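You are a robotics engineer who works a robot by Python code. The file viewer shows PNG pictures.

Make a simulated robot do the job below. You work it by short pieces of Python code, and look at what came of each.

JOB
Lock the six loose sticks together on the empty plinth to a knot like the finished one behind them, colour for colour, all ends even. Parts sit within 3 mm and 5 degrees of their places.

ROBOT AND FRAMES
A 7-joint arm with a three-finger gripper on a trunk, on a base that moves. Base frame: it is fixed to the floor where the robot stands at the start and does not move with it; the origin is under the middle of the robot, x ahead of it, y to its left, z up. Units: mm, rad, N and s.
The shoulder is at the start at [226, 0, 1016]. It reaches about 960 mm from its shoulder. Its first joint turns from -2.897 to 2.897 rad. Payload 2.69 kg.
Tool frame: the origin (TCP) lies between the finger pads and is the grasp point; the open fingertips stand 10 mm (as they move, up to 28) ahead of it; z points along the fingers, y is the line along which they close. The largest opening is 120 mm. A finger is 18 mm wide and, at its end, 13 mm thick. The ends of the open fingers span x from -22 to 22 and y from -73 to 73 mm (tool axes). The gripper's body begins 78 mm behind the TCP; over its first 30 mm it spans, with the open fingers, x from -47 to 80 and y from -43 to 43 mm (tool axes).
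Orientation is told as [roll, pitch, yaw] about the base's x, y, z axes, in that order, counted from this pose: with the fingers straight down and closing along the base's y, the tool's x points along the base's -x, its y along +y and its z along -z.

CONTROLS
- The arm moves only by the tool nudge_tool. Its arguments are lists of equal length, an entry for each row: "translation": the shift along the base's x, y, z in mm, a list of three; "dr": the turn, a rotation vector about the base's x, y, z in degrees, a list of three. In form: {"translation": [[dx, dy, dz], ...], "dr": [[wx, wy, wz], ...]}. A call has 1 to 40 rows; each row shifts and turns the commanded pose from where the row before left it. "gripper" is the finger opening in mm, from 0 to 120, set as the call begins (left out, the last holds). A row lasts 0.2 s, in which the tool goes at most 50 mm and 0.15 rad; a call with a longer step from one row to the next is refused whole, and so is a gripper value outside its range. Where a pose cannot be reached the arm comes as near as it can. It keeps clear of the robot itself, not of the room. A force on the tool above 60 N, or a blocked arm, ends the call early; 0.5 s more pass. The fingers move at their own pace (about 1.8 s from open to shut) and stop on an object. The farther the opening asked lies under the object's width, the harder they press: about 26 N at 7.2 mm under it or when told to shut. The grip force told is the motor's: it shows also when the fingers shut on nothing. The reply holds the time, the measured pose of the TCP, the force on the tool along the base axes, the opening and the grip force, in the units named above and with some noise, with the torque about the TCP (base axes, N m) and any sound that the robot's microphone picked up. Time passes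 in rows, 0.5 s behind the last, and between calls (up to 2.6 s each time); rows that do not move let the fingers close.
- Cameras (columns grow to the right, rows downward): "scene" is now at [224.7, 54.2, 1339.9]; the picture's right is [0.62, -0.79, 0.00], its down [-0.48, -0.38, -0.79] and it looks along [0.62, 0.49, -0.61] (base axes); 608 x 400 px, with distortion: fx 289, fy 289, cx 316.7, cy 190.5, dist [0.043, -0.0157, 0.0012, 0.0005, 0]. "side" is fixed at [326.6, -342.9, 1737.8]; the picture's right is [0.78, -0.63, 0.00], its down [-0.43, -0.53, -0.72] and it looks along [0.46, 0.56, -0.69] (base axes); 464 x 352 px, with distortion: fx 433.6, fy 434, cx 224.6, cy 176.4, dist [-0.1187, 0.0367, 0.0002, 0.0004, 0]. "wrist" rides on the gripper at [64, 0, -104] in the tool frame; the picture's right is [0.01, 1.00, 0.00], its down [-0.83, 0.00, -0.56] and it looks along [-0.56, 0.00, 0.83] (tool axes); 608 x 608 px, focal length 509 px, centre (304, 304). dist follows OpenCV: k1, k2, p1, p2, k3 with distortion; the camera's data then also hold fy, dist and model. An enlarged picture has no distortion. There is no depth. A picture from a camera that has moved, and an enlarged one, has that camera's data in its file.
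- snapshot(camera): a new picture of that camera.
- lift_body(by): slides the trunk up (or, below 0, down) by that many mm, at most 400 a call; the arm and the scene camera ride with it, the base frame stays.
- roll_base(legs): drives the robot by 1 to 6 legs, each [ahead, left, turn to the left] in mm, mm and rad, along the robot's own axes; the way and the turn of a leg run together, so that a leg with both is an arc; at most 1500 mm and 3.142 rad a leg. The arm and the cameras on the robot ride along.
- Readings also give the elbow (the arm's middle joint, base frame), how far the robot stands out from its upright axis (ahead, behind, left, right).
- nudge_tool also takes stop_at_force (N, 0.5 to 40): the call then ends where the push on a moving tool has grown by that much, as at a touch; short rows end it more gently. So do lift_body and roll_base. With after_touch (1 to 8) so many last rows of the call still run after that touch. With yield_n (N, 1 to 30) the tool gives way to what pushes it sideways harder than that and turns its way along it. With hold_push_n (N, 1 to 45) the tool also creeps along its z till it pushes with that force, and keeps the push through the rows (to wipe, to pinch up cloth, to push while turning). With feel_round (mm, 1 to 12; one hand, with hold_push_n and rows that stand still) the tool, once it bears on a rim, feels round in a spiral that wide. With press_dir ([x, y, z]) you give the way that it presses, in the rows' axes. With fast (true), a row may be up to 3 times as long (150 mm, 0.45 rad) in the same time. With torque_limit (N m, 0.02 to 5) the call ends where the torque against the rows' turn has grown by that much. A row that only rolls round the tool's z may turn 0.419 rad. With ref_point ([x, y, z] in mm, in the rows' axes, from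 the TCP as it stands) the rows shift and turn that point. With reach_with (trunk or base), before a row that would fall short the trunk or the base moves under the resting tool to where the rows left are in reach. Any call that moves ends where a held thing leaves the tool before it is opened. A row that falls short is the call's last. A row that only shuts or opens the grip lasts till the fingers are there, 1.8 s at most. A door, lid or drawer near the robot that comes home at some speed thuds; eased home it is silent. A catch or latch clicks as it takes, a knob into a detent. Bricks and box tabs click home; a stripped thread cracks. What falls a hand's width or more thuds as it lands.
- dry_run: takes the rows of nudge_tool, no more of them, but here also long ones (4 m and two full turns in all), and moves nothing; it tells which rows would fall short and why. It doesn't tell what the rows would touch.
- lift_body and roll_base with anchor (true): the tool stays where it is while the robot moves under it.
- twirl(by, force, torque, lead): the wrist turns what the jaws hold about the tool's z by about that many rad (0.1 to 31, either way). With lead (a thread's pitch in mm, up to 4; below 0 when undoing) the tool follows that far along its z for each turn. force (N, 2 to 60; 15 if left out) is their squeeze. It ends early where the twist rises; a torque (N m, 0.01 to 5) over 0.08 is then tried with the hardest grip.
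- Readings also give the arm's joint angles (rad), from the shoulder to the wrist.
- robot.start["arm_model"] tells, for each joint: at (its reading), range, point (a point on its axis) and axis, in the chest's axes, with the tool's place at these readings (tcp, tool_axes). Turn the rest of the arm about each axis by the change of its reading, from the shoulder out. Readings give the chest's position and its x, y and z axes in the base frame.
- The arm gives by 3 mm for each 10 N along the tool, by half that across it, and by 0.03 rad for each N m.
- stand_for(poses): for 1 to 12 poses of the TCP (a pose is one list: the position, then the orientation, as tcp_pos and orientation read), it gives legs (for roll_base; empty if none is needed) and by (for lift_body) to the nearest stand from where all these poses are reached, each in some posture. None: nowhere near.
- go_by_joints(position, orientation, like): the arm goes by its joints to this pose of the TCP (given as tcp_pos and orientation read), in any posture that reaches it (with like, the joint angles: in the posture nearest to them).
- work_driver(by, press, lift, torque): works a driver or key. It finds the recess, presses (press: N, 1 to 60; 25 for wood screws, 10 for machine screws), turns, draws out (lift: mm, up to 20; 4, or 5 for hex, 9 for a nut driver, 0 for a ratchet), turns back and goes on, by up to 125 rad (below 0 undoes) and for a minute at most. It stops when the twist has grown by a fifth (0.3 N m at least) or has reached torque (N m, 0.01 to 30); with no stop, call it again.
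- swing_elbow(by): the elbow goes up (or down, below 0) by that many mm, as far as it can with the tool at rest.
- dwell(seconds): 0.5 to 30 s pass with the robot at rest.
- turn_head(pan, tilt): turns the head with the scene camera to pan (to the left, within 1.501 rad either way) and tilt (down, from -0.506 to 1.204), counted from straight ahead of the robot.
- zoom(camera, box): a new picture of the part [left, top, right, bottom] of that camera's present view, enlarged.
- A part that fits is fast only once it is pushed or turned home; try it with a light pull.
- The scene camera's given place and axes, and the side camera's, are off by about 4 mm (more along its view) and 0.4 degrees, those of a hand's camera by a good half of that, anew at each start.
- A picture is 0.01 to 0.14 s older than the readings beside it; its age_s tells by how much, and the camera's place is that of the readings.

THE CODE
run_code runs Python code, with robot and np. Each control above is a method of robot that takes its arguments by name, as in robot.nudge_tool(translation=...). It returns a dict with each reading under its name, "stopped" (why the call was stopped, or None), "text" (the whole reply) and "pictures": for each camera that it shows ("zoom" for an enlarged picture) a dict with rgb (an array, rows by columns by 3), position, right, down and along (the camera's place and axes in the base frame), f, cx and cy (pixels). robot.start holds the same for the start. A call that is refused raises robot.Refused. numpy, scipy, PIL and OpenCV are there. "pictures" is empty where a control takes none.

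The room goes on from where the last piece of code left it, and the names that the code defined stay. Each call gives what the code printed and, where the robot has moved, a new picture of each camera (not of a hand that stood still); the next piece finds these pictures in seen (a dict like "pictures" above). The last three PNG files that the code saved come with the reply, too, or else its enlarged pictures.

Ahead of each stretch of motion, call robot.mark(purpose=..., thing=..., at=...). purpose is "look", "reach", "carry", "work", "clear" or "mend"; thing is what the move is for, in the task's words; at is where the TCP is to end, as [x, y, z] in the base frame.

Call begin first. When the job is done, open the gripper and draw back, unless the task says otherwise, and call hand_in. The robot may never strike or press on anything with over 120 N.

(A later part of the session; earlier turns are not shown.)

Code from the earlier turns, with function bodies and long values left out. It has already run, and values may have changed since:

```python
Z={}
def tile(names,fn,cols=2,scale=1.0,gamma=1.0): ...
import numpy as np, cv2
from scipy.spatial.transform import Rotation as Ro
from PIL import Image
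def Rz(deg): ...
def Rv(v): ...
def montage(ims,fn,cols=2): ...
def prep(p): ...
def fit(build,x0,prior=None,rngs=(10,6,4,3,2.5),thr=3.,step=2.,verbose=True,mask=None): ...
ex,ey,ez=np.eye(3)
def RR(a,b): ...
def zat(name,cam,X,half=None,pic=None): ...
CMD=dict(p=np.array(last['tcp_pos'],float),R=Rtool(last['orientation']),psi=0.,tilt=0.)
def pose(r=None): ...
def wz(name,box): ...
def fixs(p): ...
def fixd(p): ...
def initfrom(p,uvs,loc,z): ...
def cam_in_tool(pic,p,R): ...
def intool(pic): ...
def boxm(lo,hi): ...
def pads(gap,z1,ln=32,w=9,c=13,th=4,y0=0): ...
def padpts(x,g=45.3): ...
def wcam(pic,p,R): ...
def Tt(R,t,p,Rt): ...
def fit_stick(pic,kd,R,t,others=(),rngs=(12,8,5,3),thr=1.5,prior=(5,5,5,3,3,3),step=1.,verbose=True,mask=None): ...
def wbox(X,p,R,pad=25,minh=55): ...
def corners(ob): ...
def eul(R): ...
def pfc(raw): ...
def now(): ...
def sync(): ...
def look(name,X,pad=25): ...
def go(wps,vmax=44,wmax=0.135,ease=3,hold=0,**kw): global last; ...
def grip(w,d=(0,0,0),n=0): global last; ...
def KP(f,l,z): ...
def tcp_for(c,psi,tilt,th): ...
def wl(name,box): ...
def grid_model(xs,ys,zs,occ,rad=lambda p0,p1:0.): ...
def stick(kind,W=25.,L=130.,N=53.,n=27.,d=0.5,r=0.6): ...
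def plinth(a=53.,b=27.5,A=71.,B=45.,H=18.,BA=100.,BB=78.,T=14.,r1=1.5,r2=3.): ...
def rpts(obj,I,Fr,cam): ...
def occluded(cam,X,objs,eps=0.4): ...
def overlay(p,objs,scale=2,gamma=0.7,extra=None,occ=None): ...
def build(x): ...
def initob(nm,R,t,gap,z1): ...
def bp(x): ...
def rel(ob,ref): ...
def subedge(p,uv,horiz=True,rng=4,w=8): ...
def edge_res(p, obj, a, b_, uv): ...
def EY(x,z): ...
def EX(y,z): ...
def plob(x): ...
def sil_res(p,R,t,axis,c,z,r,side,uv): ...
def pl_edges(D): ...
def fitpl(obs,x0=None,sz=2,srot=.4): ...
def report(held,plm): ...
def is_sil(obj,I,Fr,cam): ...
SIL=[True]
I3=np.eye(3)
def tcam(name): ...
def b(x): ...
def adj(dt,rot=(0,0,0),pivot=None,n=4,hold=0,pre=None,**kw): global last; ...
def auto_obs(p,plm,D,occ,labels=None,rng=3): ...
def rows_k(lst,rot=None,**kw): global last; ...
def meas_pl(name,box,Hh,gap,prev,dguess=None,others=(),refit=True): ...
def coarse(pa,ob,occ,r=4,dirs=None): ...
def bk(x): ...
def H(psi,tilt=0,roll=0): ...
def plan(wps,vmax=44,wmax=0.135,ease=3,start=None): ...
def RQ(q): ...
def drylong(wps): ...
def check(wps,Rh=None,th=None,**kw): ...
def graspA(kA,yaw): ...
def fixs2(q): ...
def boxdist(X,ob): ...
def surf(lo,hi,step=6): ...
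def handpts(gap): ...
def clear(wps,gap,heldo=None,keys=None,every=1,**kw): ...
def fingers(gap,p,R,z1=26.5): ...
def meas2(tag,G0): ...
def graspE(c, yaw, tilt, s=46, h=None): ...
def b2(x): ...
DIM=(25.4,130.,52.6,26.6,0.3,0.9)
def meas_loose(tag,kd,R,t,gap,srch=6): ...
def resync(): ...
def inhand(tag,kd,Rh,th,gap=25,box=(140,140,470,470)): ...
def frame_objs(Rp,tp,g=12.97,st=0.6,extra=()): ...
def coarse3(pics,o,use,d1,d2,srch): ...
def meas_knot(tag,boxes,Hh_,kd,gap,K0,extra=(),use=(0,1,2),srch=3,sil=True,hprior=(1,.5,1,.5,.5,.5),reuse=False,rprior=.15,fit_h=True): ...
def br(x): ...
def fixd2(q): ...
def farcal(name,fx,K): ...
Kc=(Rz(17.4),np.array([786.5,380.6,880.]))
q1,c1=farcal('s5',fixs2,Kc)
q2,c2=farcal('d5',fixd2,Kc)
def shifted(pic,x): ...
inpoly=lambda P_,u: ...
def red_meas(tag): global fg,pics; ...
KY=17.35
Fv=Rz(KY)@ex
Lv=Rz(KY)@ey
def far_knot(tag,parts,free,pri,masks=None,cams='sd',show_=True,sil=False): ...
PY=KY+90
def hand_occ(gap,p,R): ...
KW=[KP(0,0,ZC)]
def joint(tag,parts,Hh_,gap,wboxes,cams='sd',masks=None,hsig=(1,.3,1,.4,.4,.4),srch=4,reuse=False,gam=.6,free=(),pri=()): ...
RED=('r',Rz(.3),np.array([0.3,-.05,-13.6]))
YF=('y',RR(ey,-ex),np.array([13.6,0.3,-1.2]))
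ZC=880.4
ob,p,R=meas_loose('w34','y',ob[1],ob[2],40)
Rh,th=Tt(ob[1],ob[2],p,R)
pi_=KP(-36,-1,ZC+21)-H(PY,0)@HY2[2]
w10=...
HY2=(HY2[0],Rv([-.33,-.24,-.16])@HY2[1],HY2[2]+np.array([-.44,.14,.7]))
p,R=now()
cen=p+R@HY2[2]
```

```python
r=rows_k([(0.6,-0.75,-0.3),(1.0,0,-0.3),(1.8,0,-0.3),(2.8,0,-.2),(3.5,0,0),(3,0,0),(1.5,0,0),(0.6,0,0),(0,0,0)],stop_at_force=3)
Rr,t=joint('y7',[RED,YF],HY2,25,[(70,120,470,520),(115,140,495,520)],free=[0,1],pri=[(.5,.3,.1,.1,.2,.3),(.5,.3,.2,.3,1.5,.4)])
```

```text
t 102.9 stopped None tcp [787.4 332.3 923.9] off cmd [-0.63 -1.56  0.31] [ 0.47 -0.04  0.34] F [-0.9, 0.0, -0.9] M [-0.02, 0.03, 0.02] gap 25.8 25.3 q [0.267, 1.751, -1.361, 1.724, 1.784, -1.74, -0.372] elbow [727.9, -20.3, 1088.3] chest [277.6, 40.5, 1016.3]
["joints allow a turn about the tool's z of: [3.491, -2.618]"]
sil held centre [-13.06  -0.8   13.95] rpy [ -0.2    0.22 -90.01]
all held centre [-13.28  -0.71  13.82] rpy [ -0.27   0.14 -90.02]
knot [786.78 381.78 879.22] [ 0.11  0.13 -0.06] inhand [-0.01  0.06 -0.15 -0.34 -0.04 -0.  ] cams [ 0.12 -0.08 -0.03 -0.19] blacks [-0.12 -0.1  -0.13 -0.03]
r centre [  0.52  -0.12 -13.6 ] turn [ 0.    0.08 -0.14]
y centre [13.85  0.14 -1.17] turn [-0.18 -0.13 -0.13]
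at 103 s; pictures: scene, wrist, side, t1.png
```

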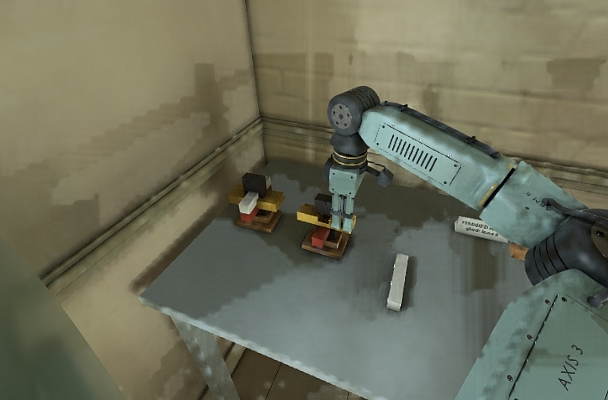

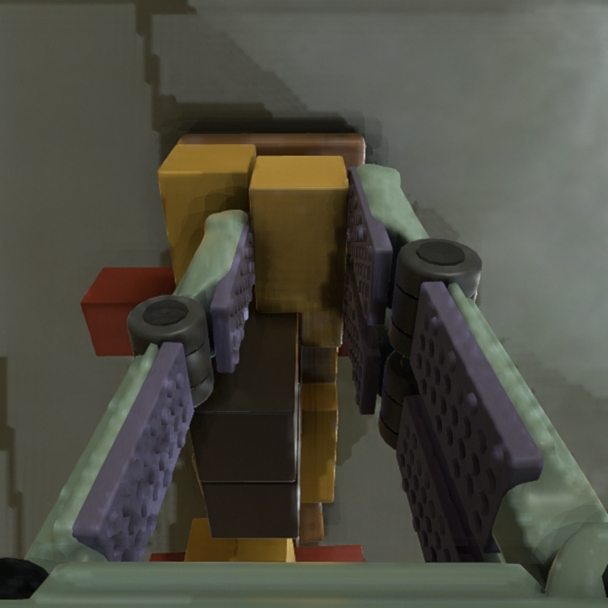

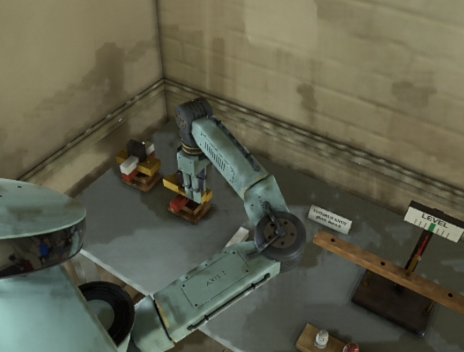

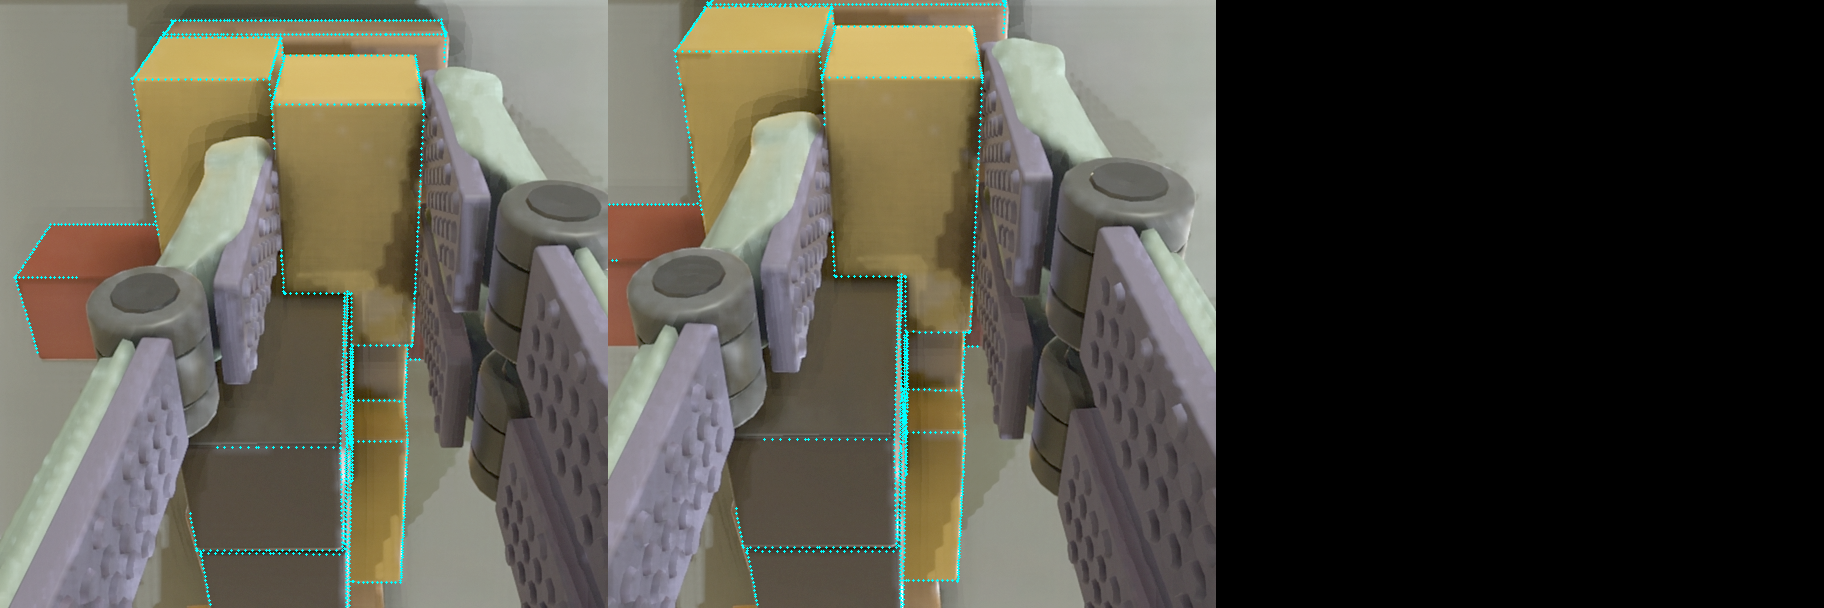

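View /workdir/runs/start0/t2.png

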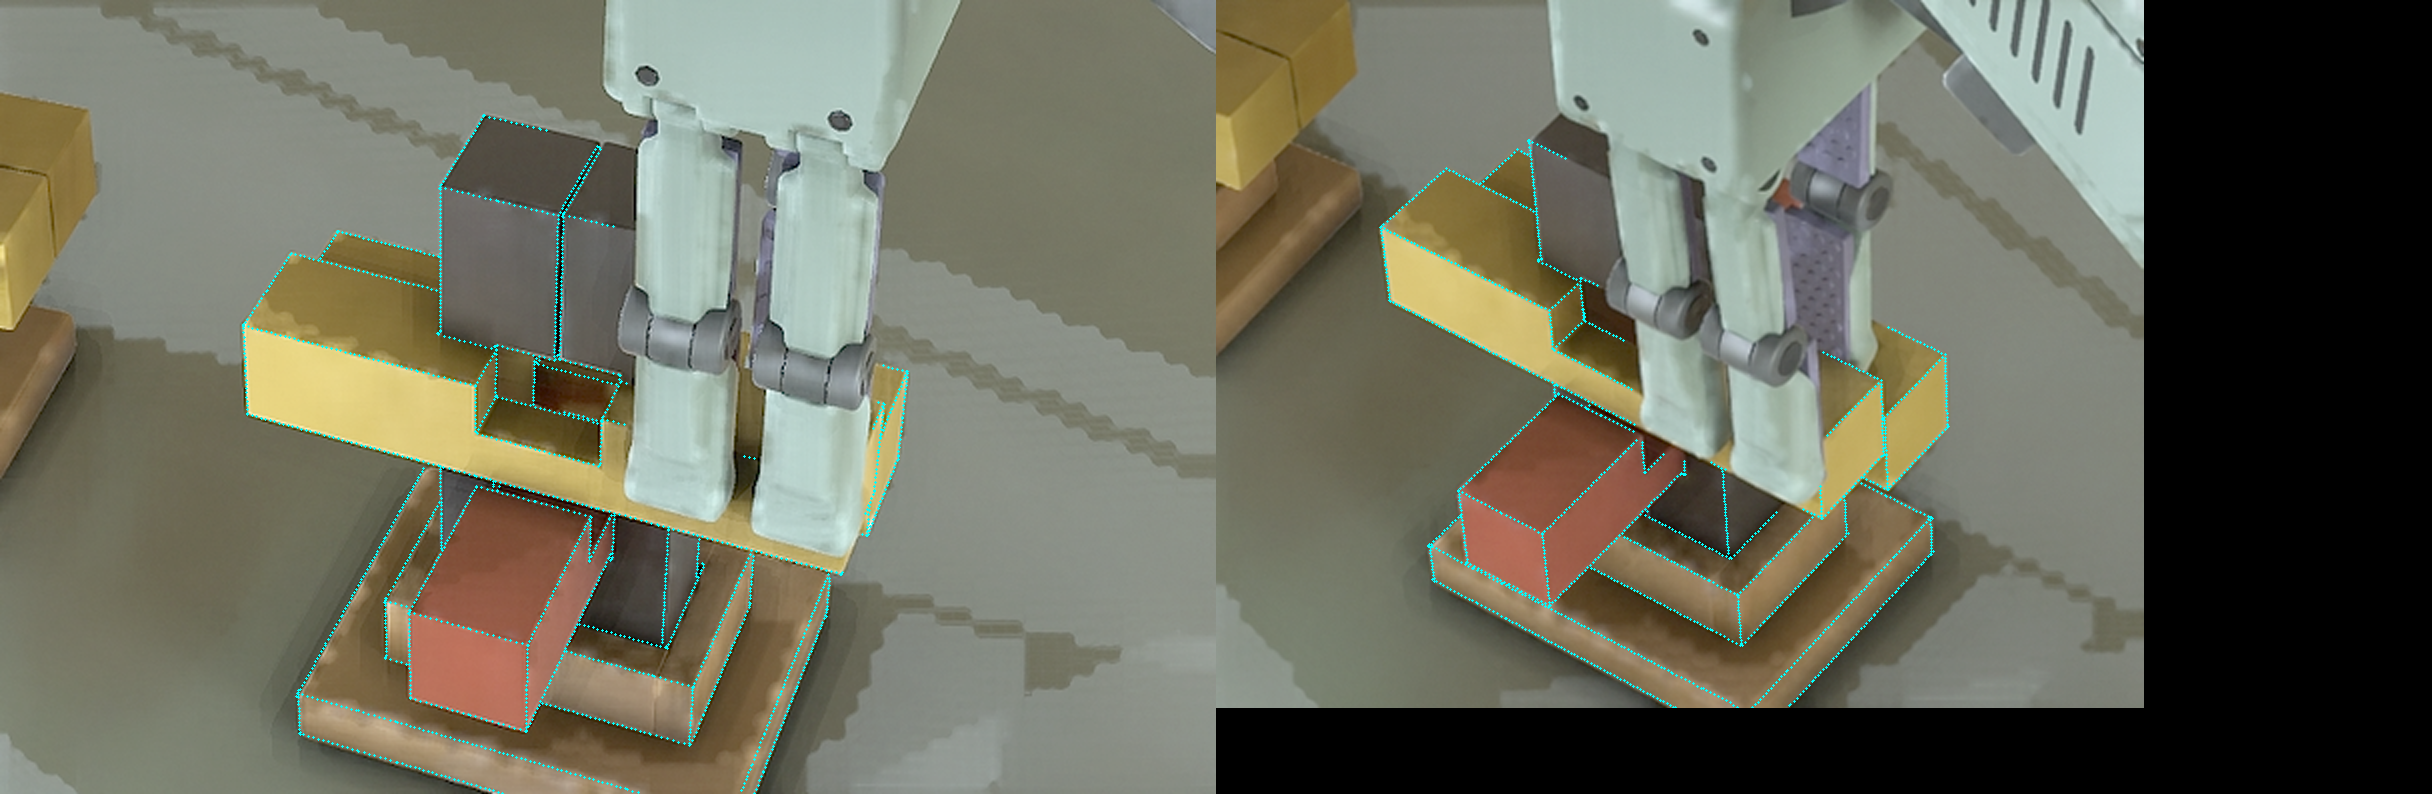

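```python
r=rows_k([(0.55,0.5,-0.3),(0.05,0.05,-0.7),(0,0,-1),(0,0,-1),(0,0,-0.8),(0,0,0)],stop_at_force=2.5)
Rr,t=joint('y8',[RED,YF],HY2,25,[(70,120,470,520),(115,140,495,520)],free=[0,1],pri=[(.5,.3,.5,.1,2,.3),(.5,.3,.5,.3,1.5,.4)])
```

```text
t 104.3 stopped None tcp [786.5 332.8 919.4] off cmd [-1.94 -1.77 -0.39] [ 0.47 -0.04  0.34] F [-0.9, 0.1, -1.2] M [-0.01, -0.01, -0.01] gap 25.8 25.5 q [0.267, 1.744, -1.367, 1.728, 1.777, -1.737, -0.372] elbow [727.7, -19.9, 1085.7] chest [277.6, 40.5, 1016.3]
["joints allow a turn about the tool's z of: [3.491, -2.618]"]
sil held centre [-12.78  -0.42  10.41] rpy [ -0.32   0.27 -89.97]
all held centre [-13.02  -0.48  10.34] rpy [ -0.32   0.13 -89.97]
knot [787.26 381.8  877.4 ] [ 0.23  0.2  -0.06] inhand [ 0.16  0.02 -0.25 -0.22 -0.12  0.02] cams [ 0.1  -0.16  0.01 -0.25] blacks [ 0.36 -0.03 -0.35 -0.13]
r centre [  0.51  -0.02 -13.74] turn [ 0.02  0.88 -0.33]
y centre [13.79  0.04 -0.95] turn [-0.13  0.43 -0.38]
at 104 s; pictures: scene, wrist, side, t1.png
```

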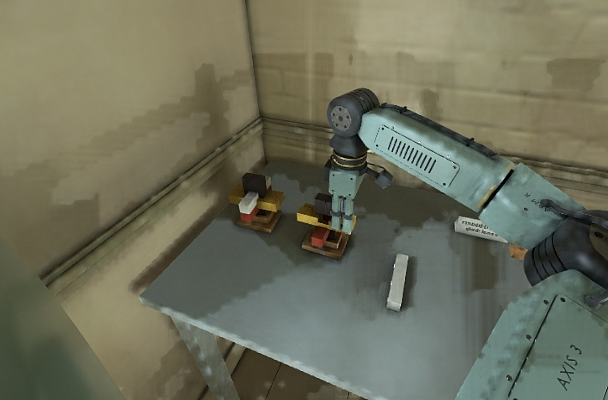

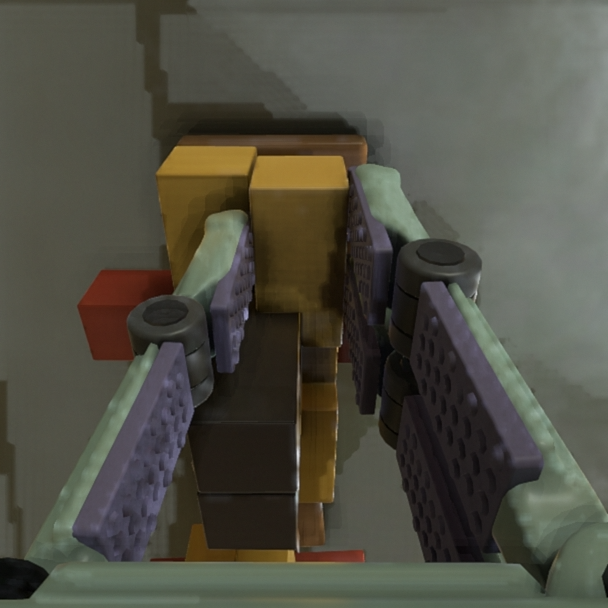

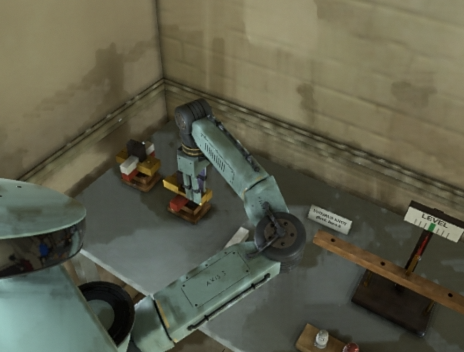

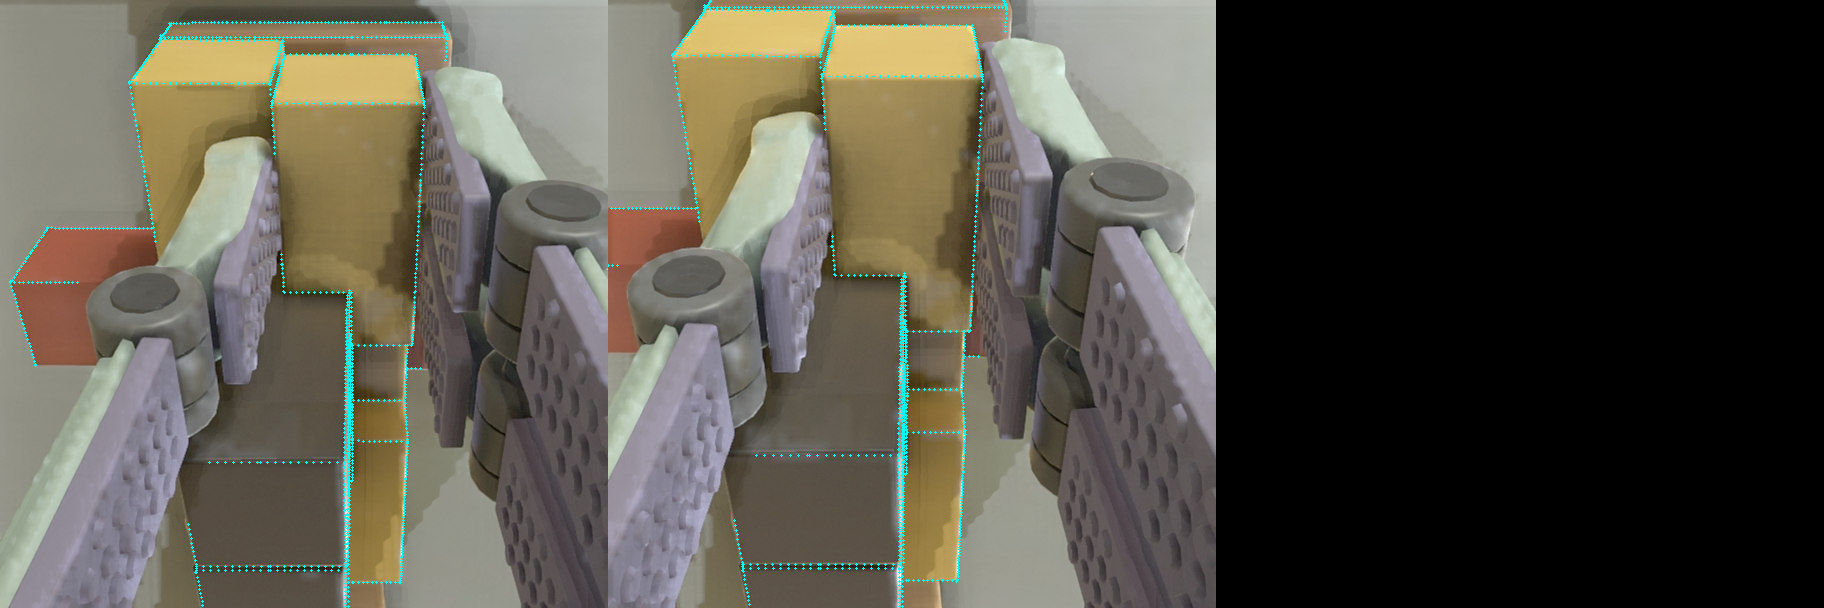

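View /workdir/runs/start0/t2.png

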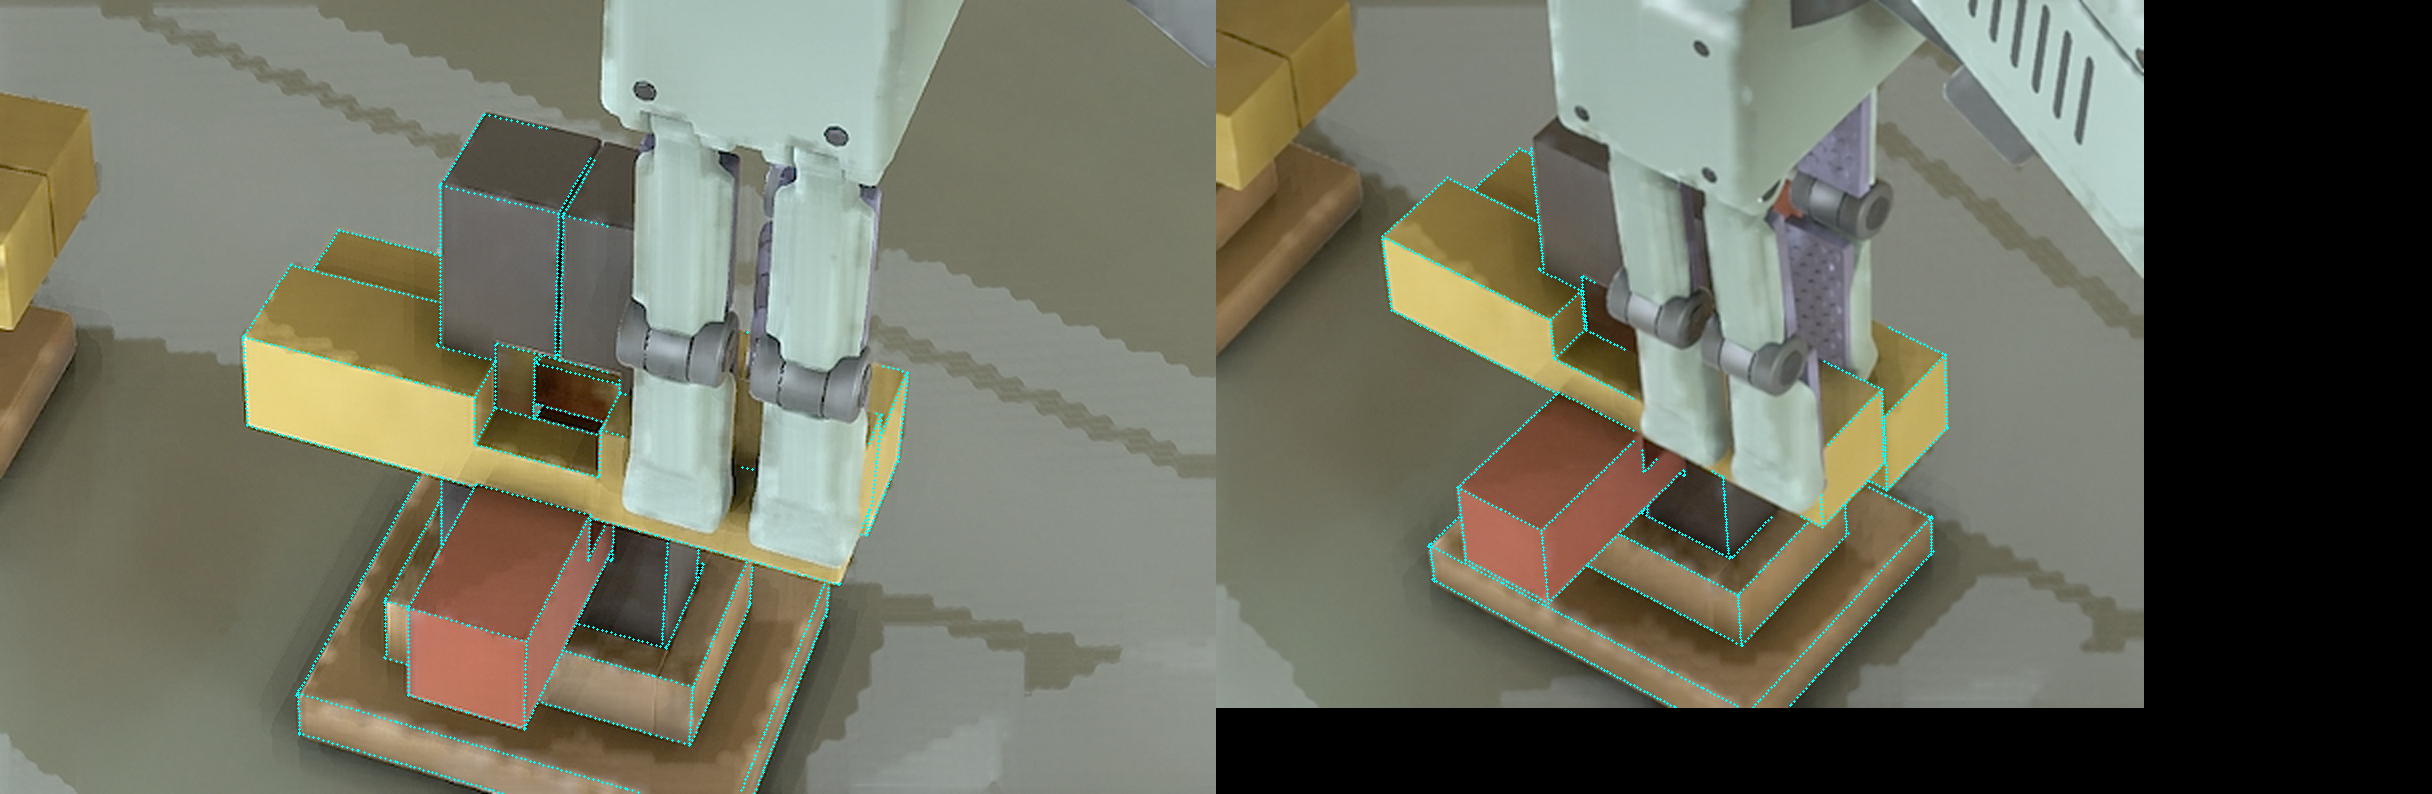

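View /workdir/runs/start0/t1.png

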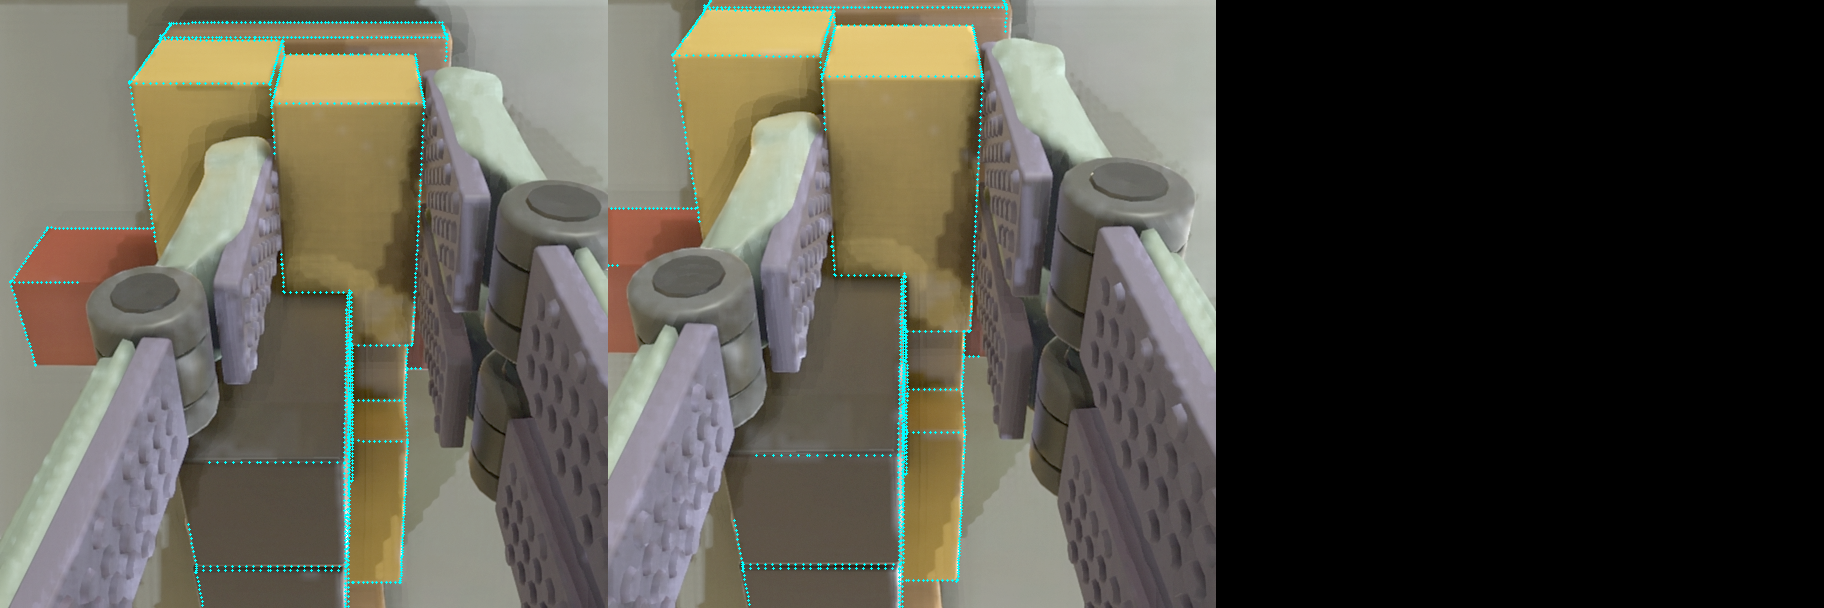

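```python
p,R=now();robot.mark(purpose='carry',thing='second yellow stick',at=list(map(float,p-3.2*ez)))
r=rows_k([(-0.1,0,-1.0),(-0.1,0,-1.2),(0,0,-1.0)],stop_at_force=2.5)
wb=[(150,140,460,450),(200,200,420,420)]
o=joint('y9',[RED,YF],HY2,25.8,wb,free=[0,1],pri=[(.5,.3,.3,.3,.7,.5),(.5,.5,.4,.3,.5,.5)])
```

```text
t 105.3 stopped None tcp [786.2 333.3 916.9] off cmd [-2.05 -1.21  0.31] [ 0.5  -0.15  0.22] F [0.4, -0.1, 0.6] M [0.01, -0.01, 0.01] gap 25.8 26.1 q [0.269, 1.74, -1.37, 1.731, 1.772, -1.733, -0.37] elbow [727.0, -21.2, 1085.1] chest [277.5, 40.4, 1016.4]
["joints allow a turn about the tool's z of: [3.491, -2.618]"]
sil held centre [-13.25  -0.82   8.64] rpy [ -0.71   0.46 -89.84]
all held centre [-13.25  -0.77   8.22] rpy [ -0.26  -0.   -90.13]
knot [786.59 381.85 880.22] [ 0.31 -0.04 -0.01] inhand [ 0.02 -0.02 -0.05 -0.02 -0.08  0.07] cams [ 0.21 -0.09  0.11 -0.2 ] blacks [ 0.34 -0.11 -0.33 -0.12]
r centre [  0.43  -0.07 -13.46] turn [ 0.04  0.81 -0.27]
y centre [13.46 -0.57 -1.64] turn [ 0.74 -0.26 -0.39]
at 105 s; pictures: scene, wrist, side, t1.png
```

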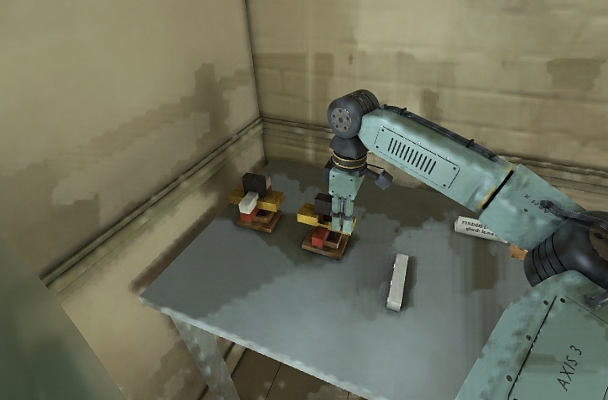

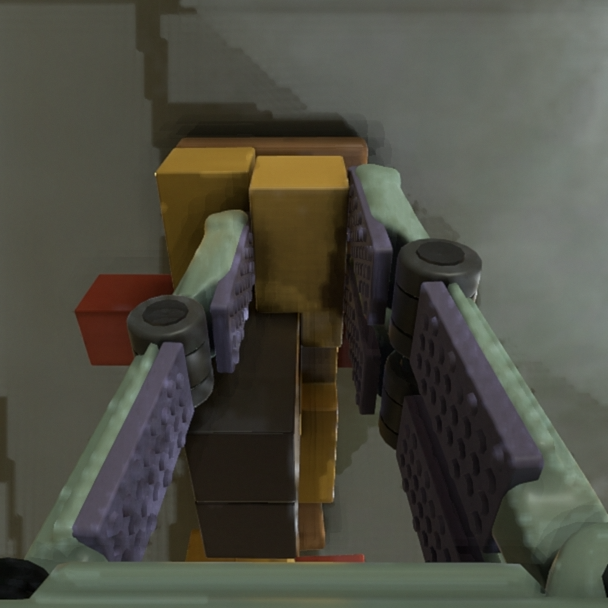

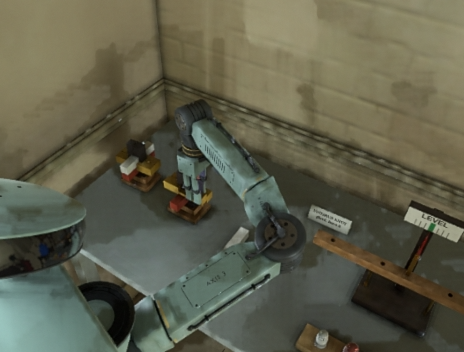

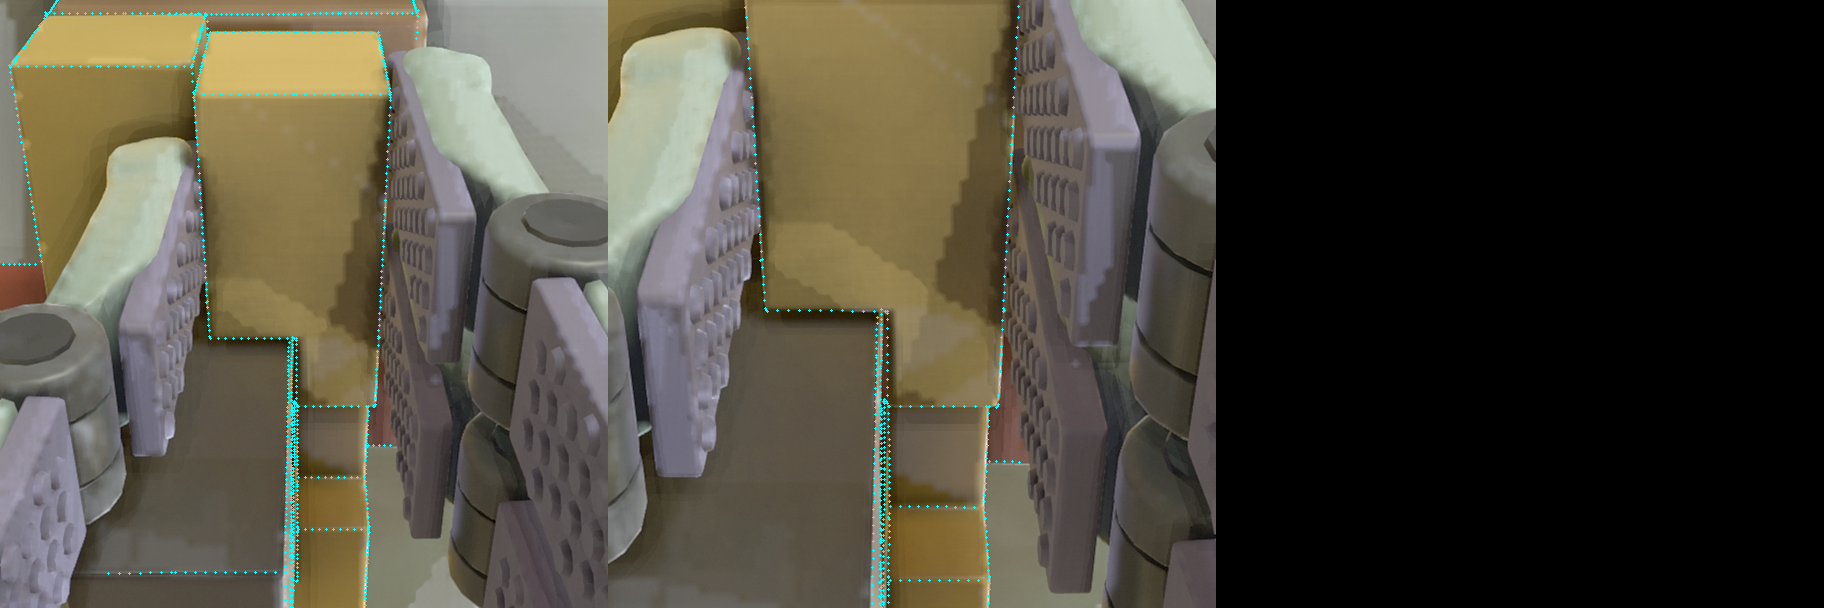

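```python
p,R=now();robot.mark(purpose='clear',thing='second yellow stick',at=list(map(float,p)))
r=grip(36,(0,0,0),1)
YN=('y',RR(-ey,ex),np.array([-13.2,-0.3,-1.2]))
print(YN[1])
montage([Image.fromarray(zat('a','scene',KP(0,0,875),54)['rgb']) if False else overlay(shifted(fixs2((zat('a','scene',KP(0,0,875),54),Z['a'])[1]),c1),[],2,.6),overlay(shifted(fixd2((zat('b','side',KP(0,0,875),40),Z['b'])[1]),c2),[],2,.6)],'t3.png',2)
```

```text
t 106.3 stopped None tcp [786.2 333.7 916.9] off cmd [-2.05 -0.81  0.31] [ 0.57 -0.19  0.17] F [0.2, -1.3, 2.2] M [-0.02, -0.04, -0.04] gap 35.7 0.0 q [0.267, 1.74, -1.37, 1.731, 1.77, -1.733, -0.368] elbow [727.0, -21.2, 1085.1] chest [277.4, 40.3, 1016.4]
['mean force: [-0.37, -1.18, 2.61]', "joints allow a turn about the tool's z of: [3.491, -2.618]"]
[[-0.  1.  0.]
 [-1.  0.  0.]
 [-0.  0.  1.]]
at 106 s; pictures: scene, wrist, side
```

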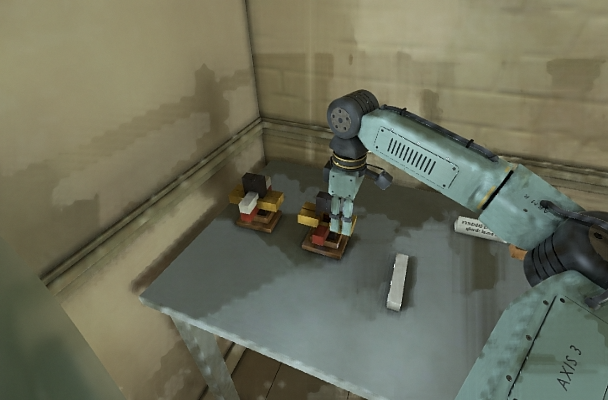

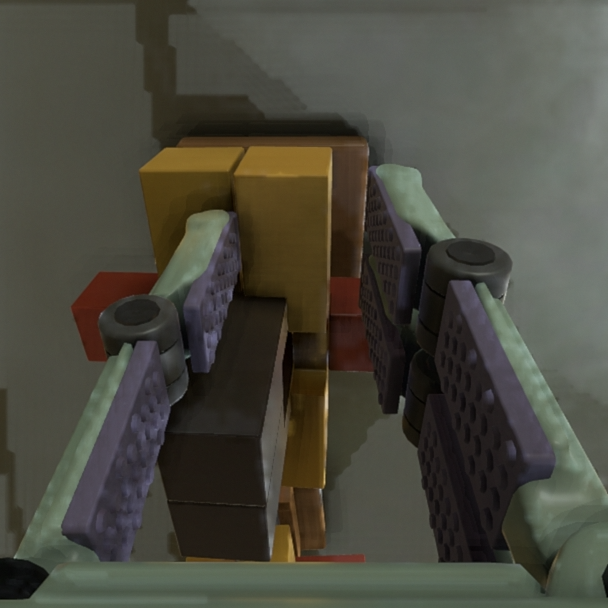

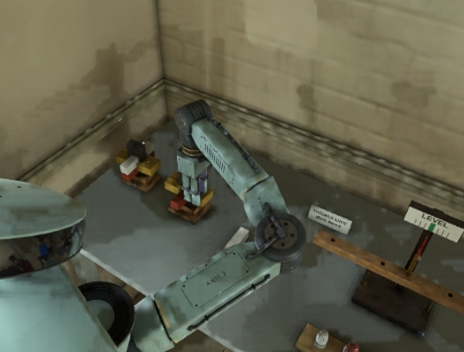

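```python
from PIL import Image
def up(q,g=.6,s=2):
    a=(255*(q['rgb']/255.)**g).astype(np.uint8);return np.array(Image.fromarray(a).resize((a.shape[1]*s,a.shape[0]*s),Image.LANCZOS))
zat('a','scene',KP(0,0,875),54);zat('b','side',KP(0,0,875),40);wz('c',[60,100,460,500])
A,B,C=up(Z['a']),up(Z['b']),up(Z['c'])
Image.fromarray(A).save('t1.png');Image.fromarray(B).save('t2.png');Image.fromarray(C).save('t3.png')
```

```text
at 106 s; pictures: t1.png, t2.png, t3.png
```

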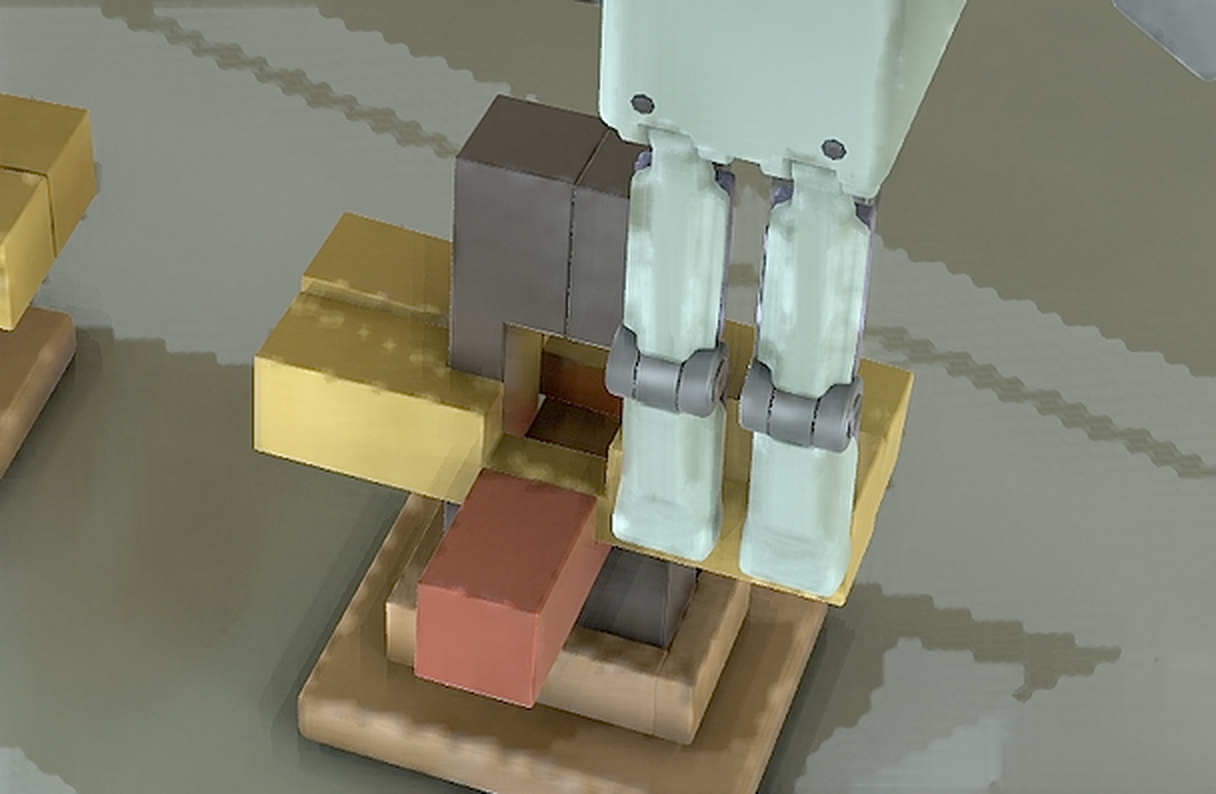

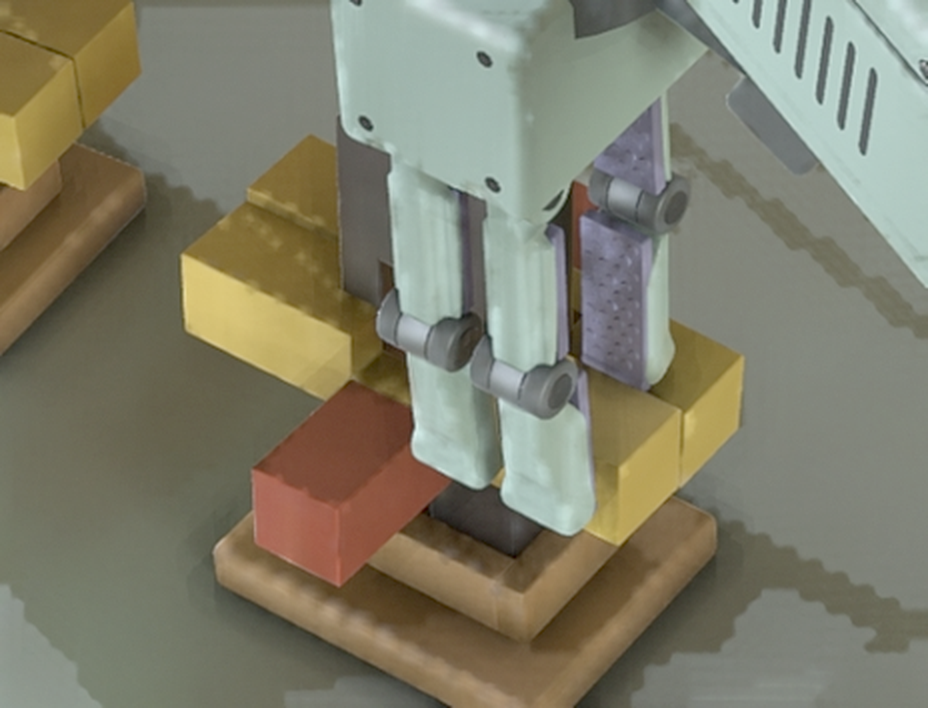

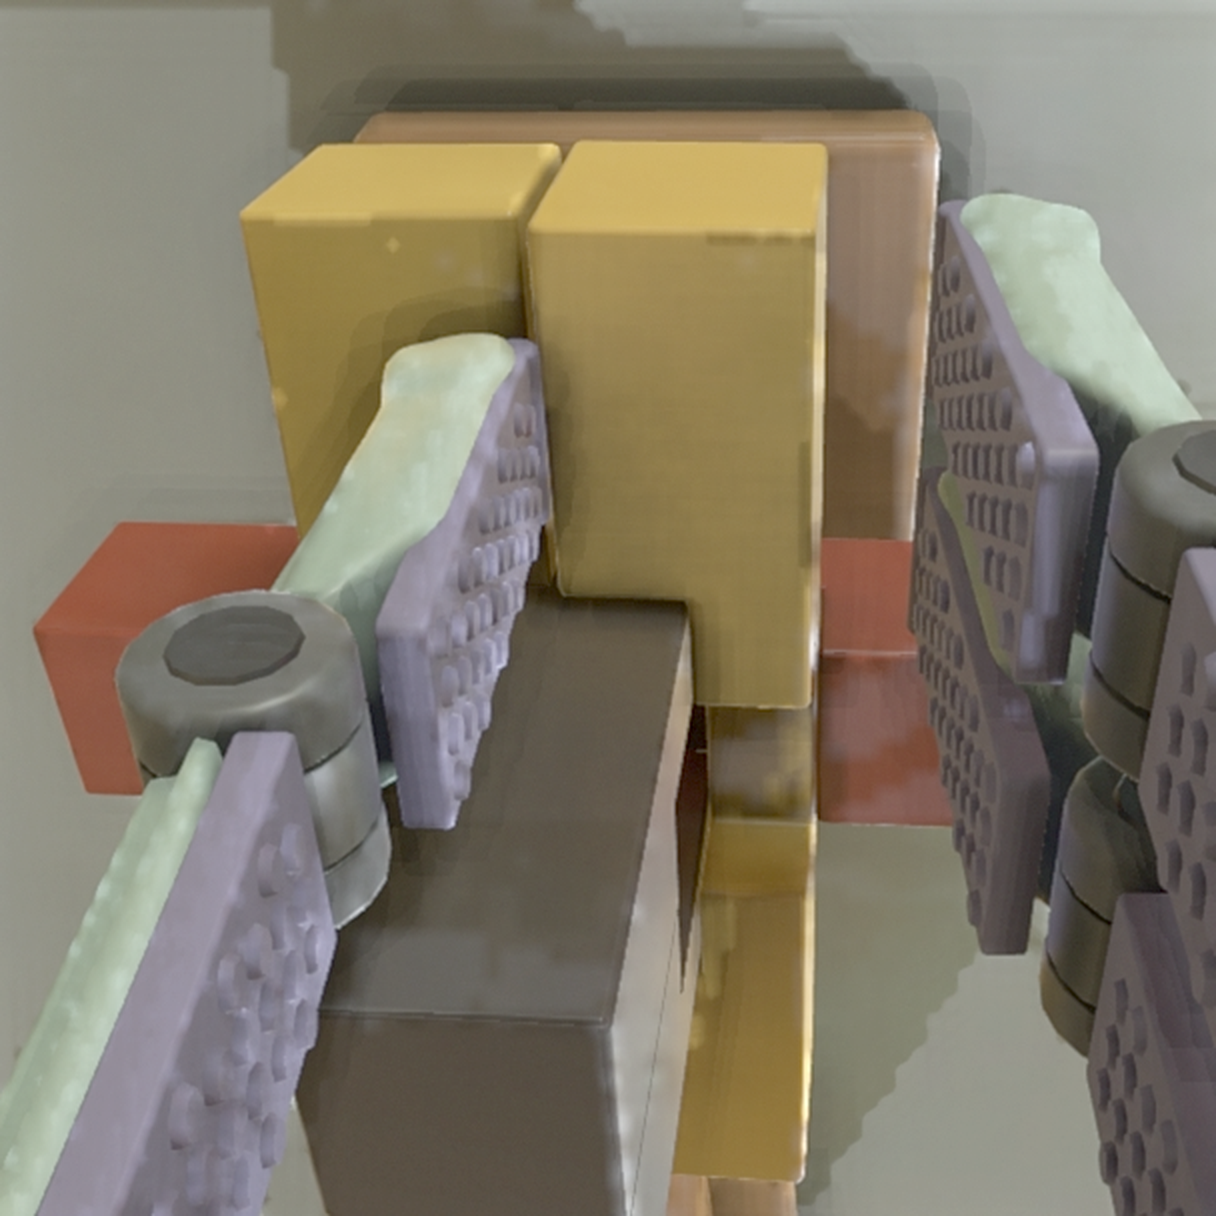

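```python
BL=('k',RR(-ez,-ey),np.array([-.3,12.97,0]));BR=('k',RR(ez,ey),np.array([.3,-12.97,0]))
RED0=('r',I3.copy(),np.array([0,0,-13.6]));YF0=('y',RR(ey,-ex),np.array([13.,0,-1.2]));YN0=('y',RR(-ey,ex),np.array([-13.,0,-1.2]));WH0=('w',I3.copy(),np.array([0,0,11.9]))
print(YF0[1],YF[1])
def allfit(tag,parts,gap=None,wboxes=(),cams='sd',x0g=(0,0,0,0),pri=(.7,.7,.7,1,1,1),reuse=False,Hh_=None,gam=.6,rng0=(10,7),x0p=None,masks=None,hsig=(1,.3,1,.4,.4,.4),gpri=(3,3,2,1)):
    """all sticks free (small priors) + a common lean about the socket floor; plinth anchors the frame"""
    if not reuse:
        for i,b_ in enumerate(wboxes): wz(tag+'w%d'%i,list(b_))
        if not len(wboxes): wz(tag+'w0',[200,200,400,400])
        if 's' in cams: zat(tag+'s','scene',KP(0,0,872),54)
        if 'd' in cams: zat(tag+'d','side',KP(0,0,872),40)
    Wp_=[tcam(tag+'w%d'%i) for i in range(len(wboxes))];p,R=pfc(Z[tag+'w0'])
    Fp=([shifted(fixs2(Z[tag+'s']),c1)] if 's' in cams else [])+([shifted(fixd2(Z[tag+'d']),c2)] if 'd' in cams else [])
    for q in Wp_+Fp: prep(q)
    nw,nf=len(Wp_),len(Fp);Rk,tk=Kc;nb=12+2*nf+4;piv=np.array([0,0,-65.])
    def state(x):
        Rw=Rv(x[3:6])@Rz(KY);tw=KW[0]+x[:3];return Rk@Rw.T@R,tk+Rk@Rw.T@(p-tw)
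    def poses(x):
        g=x[12+2*nf:nb];G=Rv(g[:3]);out=[]
        for k,(kd,Rp,tp) in enumerate(parts):
            y=x[nb+6*k:nb+6+6*k];out.append((kd,G@Rv(y[3:])@Rp,piv+G@(tp+y[:3]-piv)+g[3]*ez))
        return out
    def bb(x):
        Rt,pt=state(x)
        o=[frame_objs(Rk,tk)[2]]+[(stick(k,*DIM),Rk@Rp,tk+Rk@tp) for k,Rp,tp in poses(x)]
        if Hh_ is not None: o.append((Hh_[0],Rt@Rv(x[9:12])@Hh_[1],pt+Rt@(Hh_[2]+x[6:9])))
        n=len(o);pics=[]
        for q in Wp_:
            q=dict(q);q['position']=pt+Rt@q['position']
            for k in ('right','down','along'): q[k]=Rt@q[k]
            pics.append(q)
        pics+=[shifted(q,np.r_[x[12+2*i:14+2*i],0]) for i,q in enumerate(Fp)]
        fw=fingers(gap,pt,Rt) if gap else [];ff=hand_occ(gap+1,pt,Rt) if gap else []
        return pics,{i:o+(fw if i<nw else ff) for i in range(nw+nf)},[(i,j) for i in range(nw+nf) for j in range(n)]
    pr=np.r_[2,2,1.5,.2,.2,.25,hsig,np.ones(2*nf)*1.5,gpri,np.tile(pri,len(parts))];x0=np.zeros(len(pr));x0[12+2*nf:nb]=x0g
    if x0p is not None: x0[nb:]=np.ravel(x0p)
    pics,O,pairs=bb(x0);n=max(j for i,j in pairs)+1
    if nw: x0[:3]=coarse3(pics[:nw],O[0],range(1+len(parts)),pics[0]['down'],pics[0]['right'],3)
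    for i in range(nf):
        q=pics[nw+i];d=coarse3([q],O[nw+i],(0,),q['down'],q['right'],2);x0[12+2*i:14+2*i]=[d@q['right'],d@q['down']]
    mk=(lambda i,j,u,X:masks[i-nw](u) if i>=nw and masks[i-nw] else np.ones(len(u),bool)) if masks else None
    x=x0
    for sil,rngs in ((True,rng0),(False,(5,3.5,2.5))):
        SIL[0]=sil;x,s_,M=fit(bb,x,prior=lambda x:x/pr*2,rngs=rngs,thr=3.5,step=1.5,mask=mk,verbose=False)
    pics,O,pairs=bb(x);res=poses(x)
    print('knot',KW[0]+x[:3],x[3:6],'cams',x[12:12+2*nf],'lean',x[12+2*nf:nb])
    for (kd,Rp,tp),(k0,R0_,t0) in zip(res,parts): print(kd,'centre',tp,'off',tp-t0,'turn',np.degrees(Ro.from_matrix(Rp@R0_.T).as_rotvec()))
    held=None
    if Hh_ is not None:
        h=O[0][n-1];Rr=Rk.T@h[1];t=Rk.T@(h[2]-tk);held=(Rr,t);print('held centre',t,'front',t+65*Rr[:,0],'rpy',eul(Rr),'inhand',x[6:12])
    if nw: montage([overlay(pics[i],O[i][:n],1 if nw>1 else 2,gam,occ=O[i][n:]) for i in range(nw)],'t1.png',3)
    if nf: montage([overlay(pics[i],O[i][:n],2,gam,occ=O[i][n:]) for i in range(nw,nw+nf)],'t2.png',2)
    Rt,pt=state(x);Z['last_tool']=(Rk.T@Rt,Rk.T@(pt-tk));print('tool in knot',Z['last_tool'][1])
    return res,held
P5=[BL,BR,RED0,YF0,YN0]
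x0p=np.zeros((5,6));x0p[3]=[0,0,1,2.5,0,0]
res,_=allfit('z1',P5,35.7,[(60,100,460,500)],x0g=(0,3,0,.5),x0p=x0p,pri=(.7,.7,1,1.5,1,1))
```

```text
[[ 0. -1.  0.]
 [ 1. -0.  0.]
 [ 0. -0.  1.]] [[ 0. -1.  0.]
 [ 1. -0.  0.]
 [ 0. -0.  1.]]
knot [785.77 381.81 879.79] [0.11 0.26 0.03] cams [ 0.17 -0.07 -0.29 -0.14] lean [0.09 4.03 0.2  0.09]
k centre [ 4.23 13.19 -0.22] off [ 4.53  0.22 -0.22] turn [-0.1   4.18 -0.08]
k centre [  4.33 -12.97  -0.49] off [ 4.03  0.   -0.49] turn [-0.29  3.79 -0.66]
r centre [  4.01   0.24 -13.82] off [ 4.01  0.24 -0.22] turn [0.03 3.92 0.64]
y centre [17.94  0.13 -1.41] off [ 4.94  0.13 -0.21] turn [3.15 3.95 0.71]
y centre [-8.48 -0.5  -0.28] off [ 4.52 -0.5   0.92] turn [0.17 4.47 0.38]
tool in knot [-12.38 -46.1   37.59]
at 106 s; pictures: none, as the robot has not moved
```

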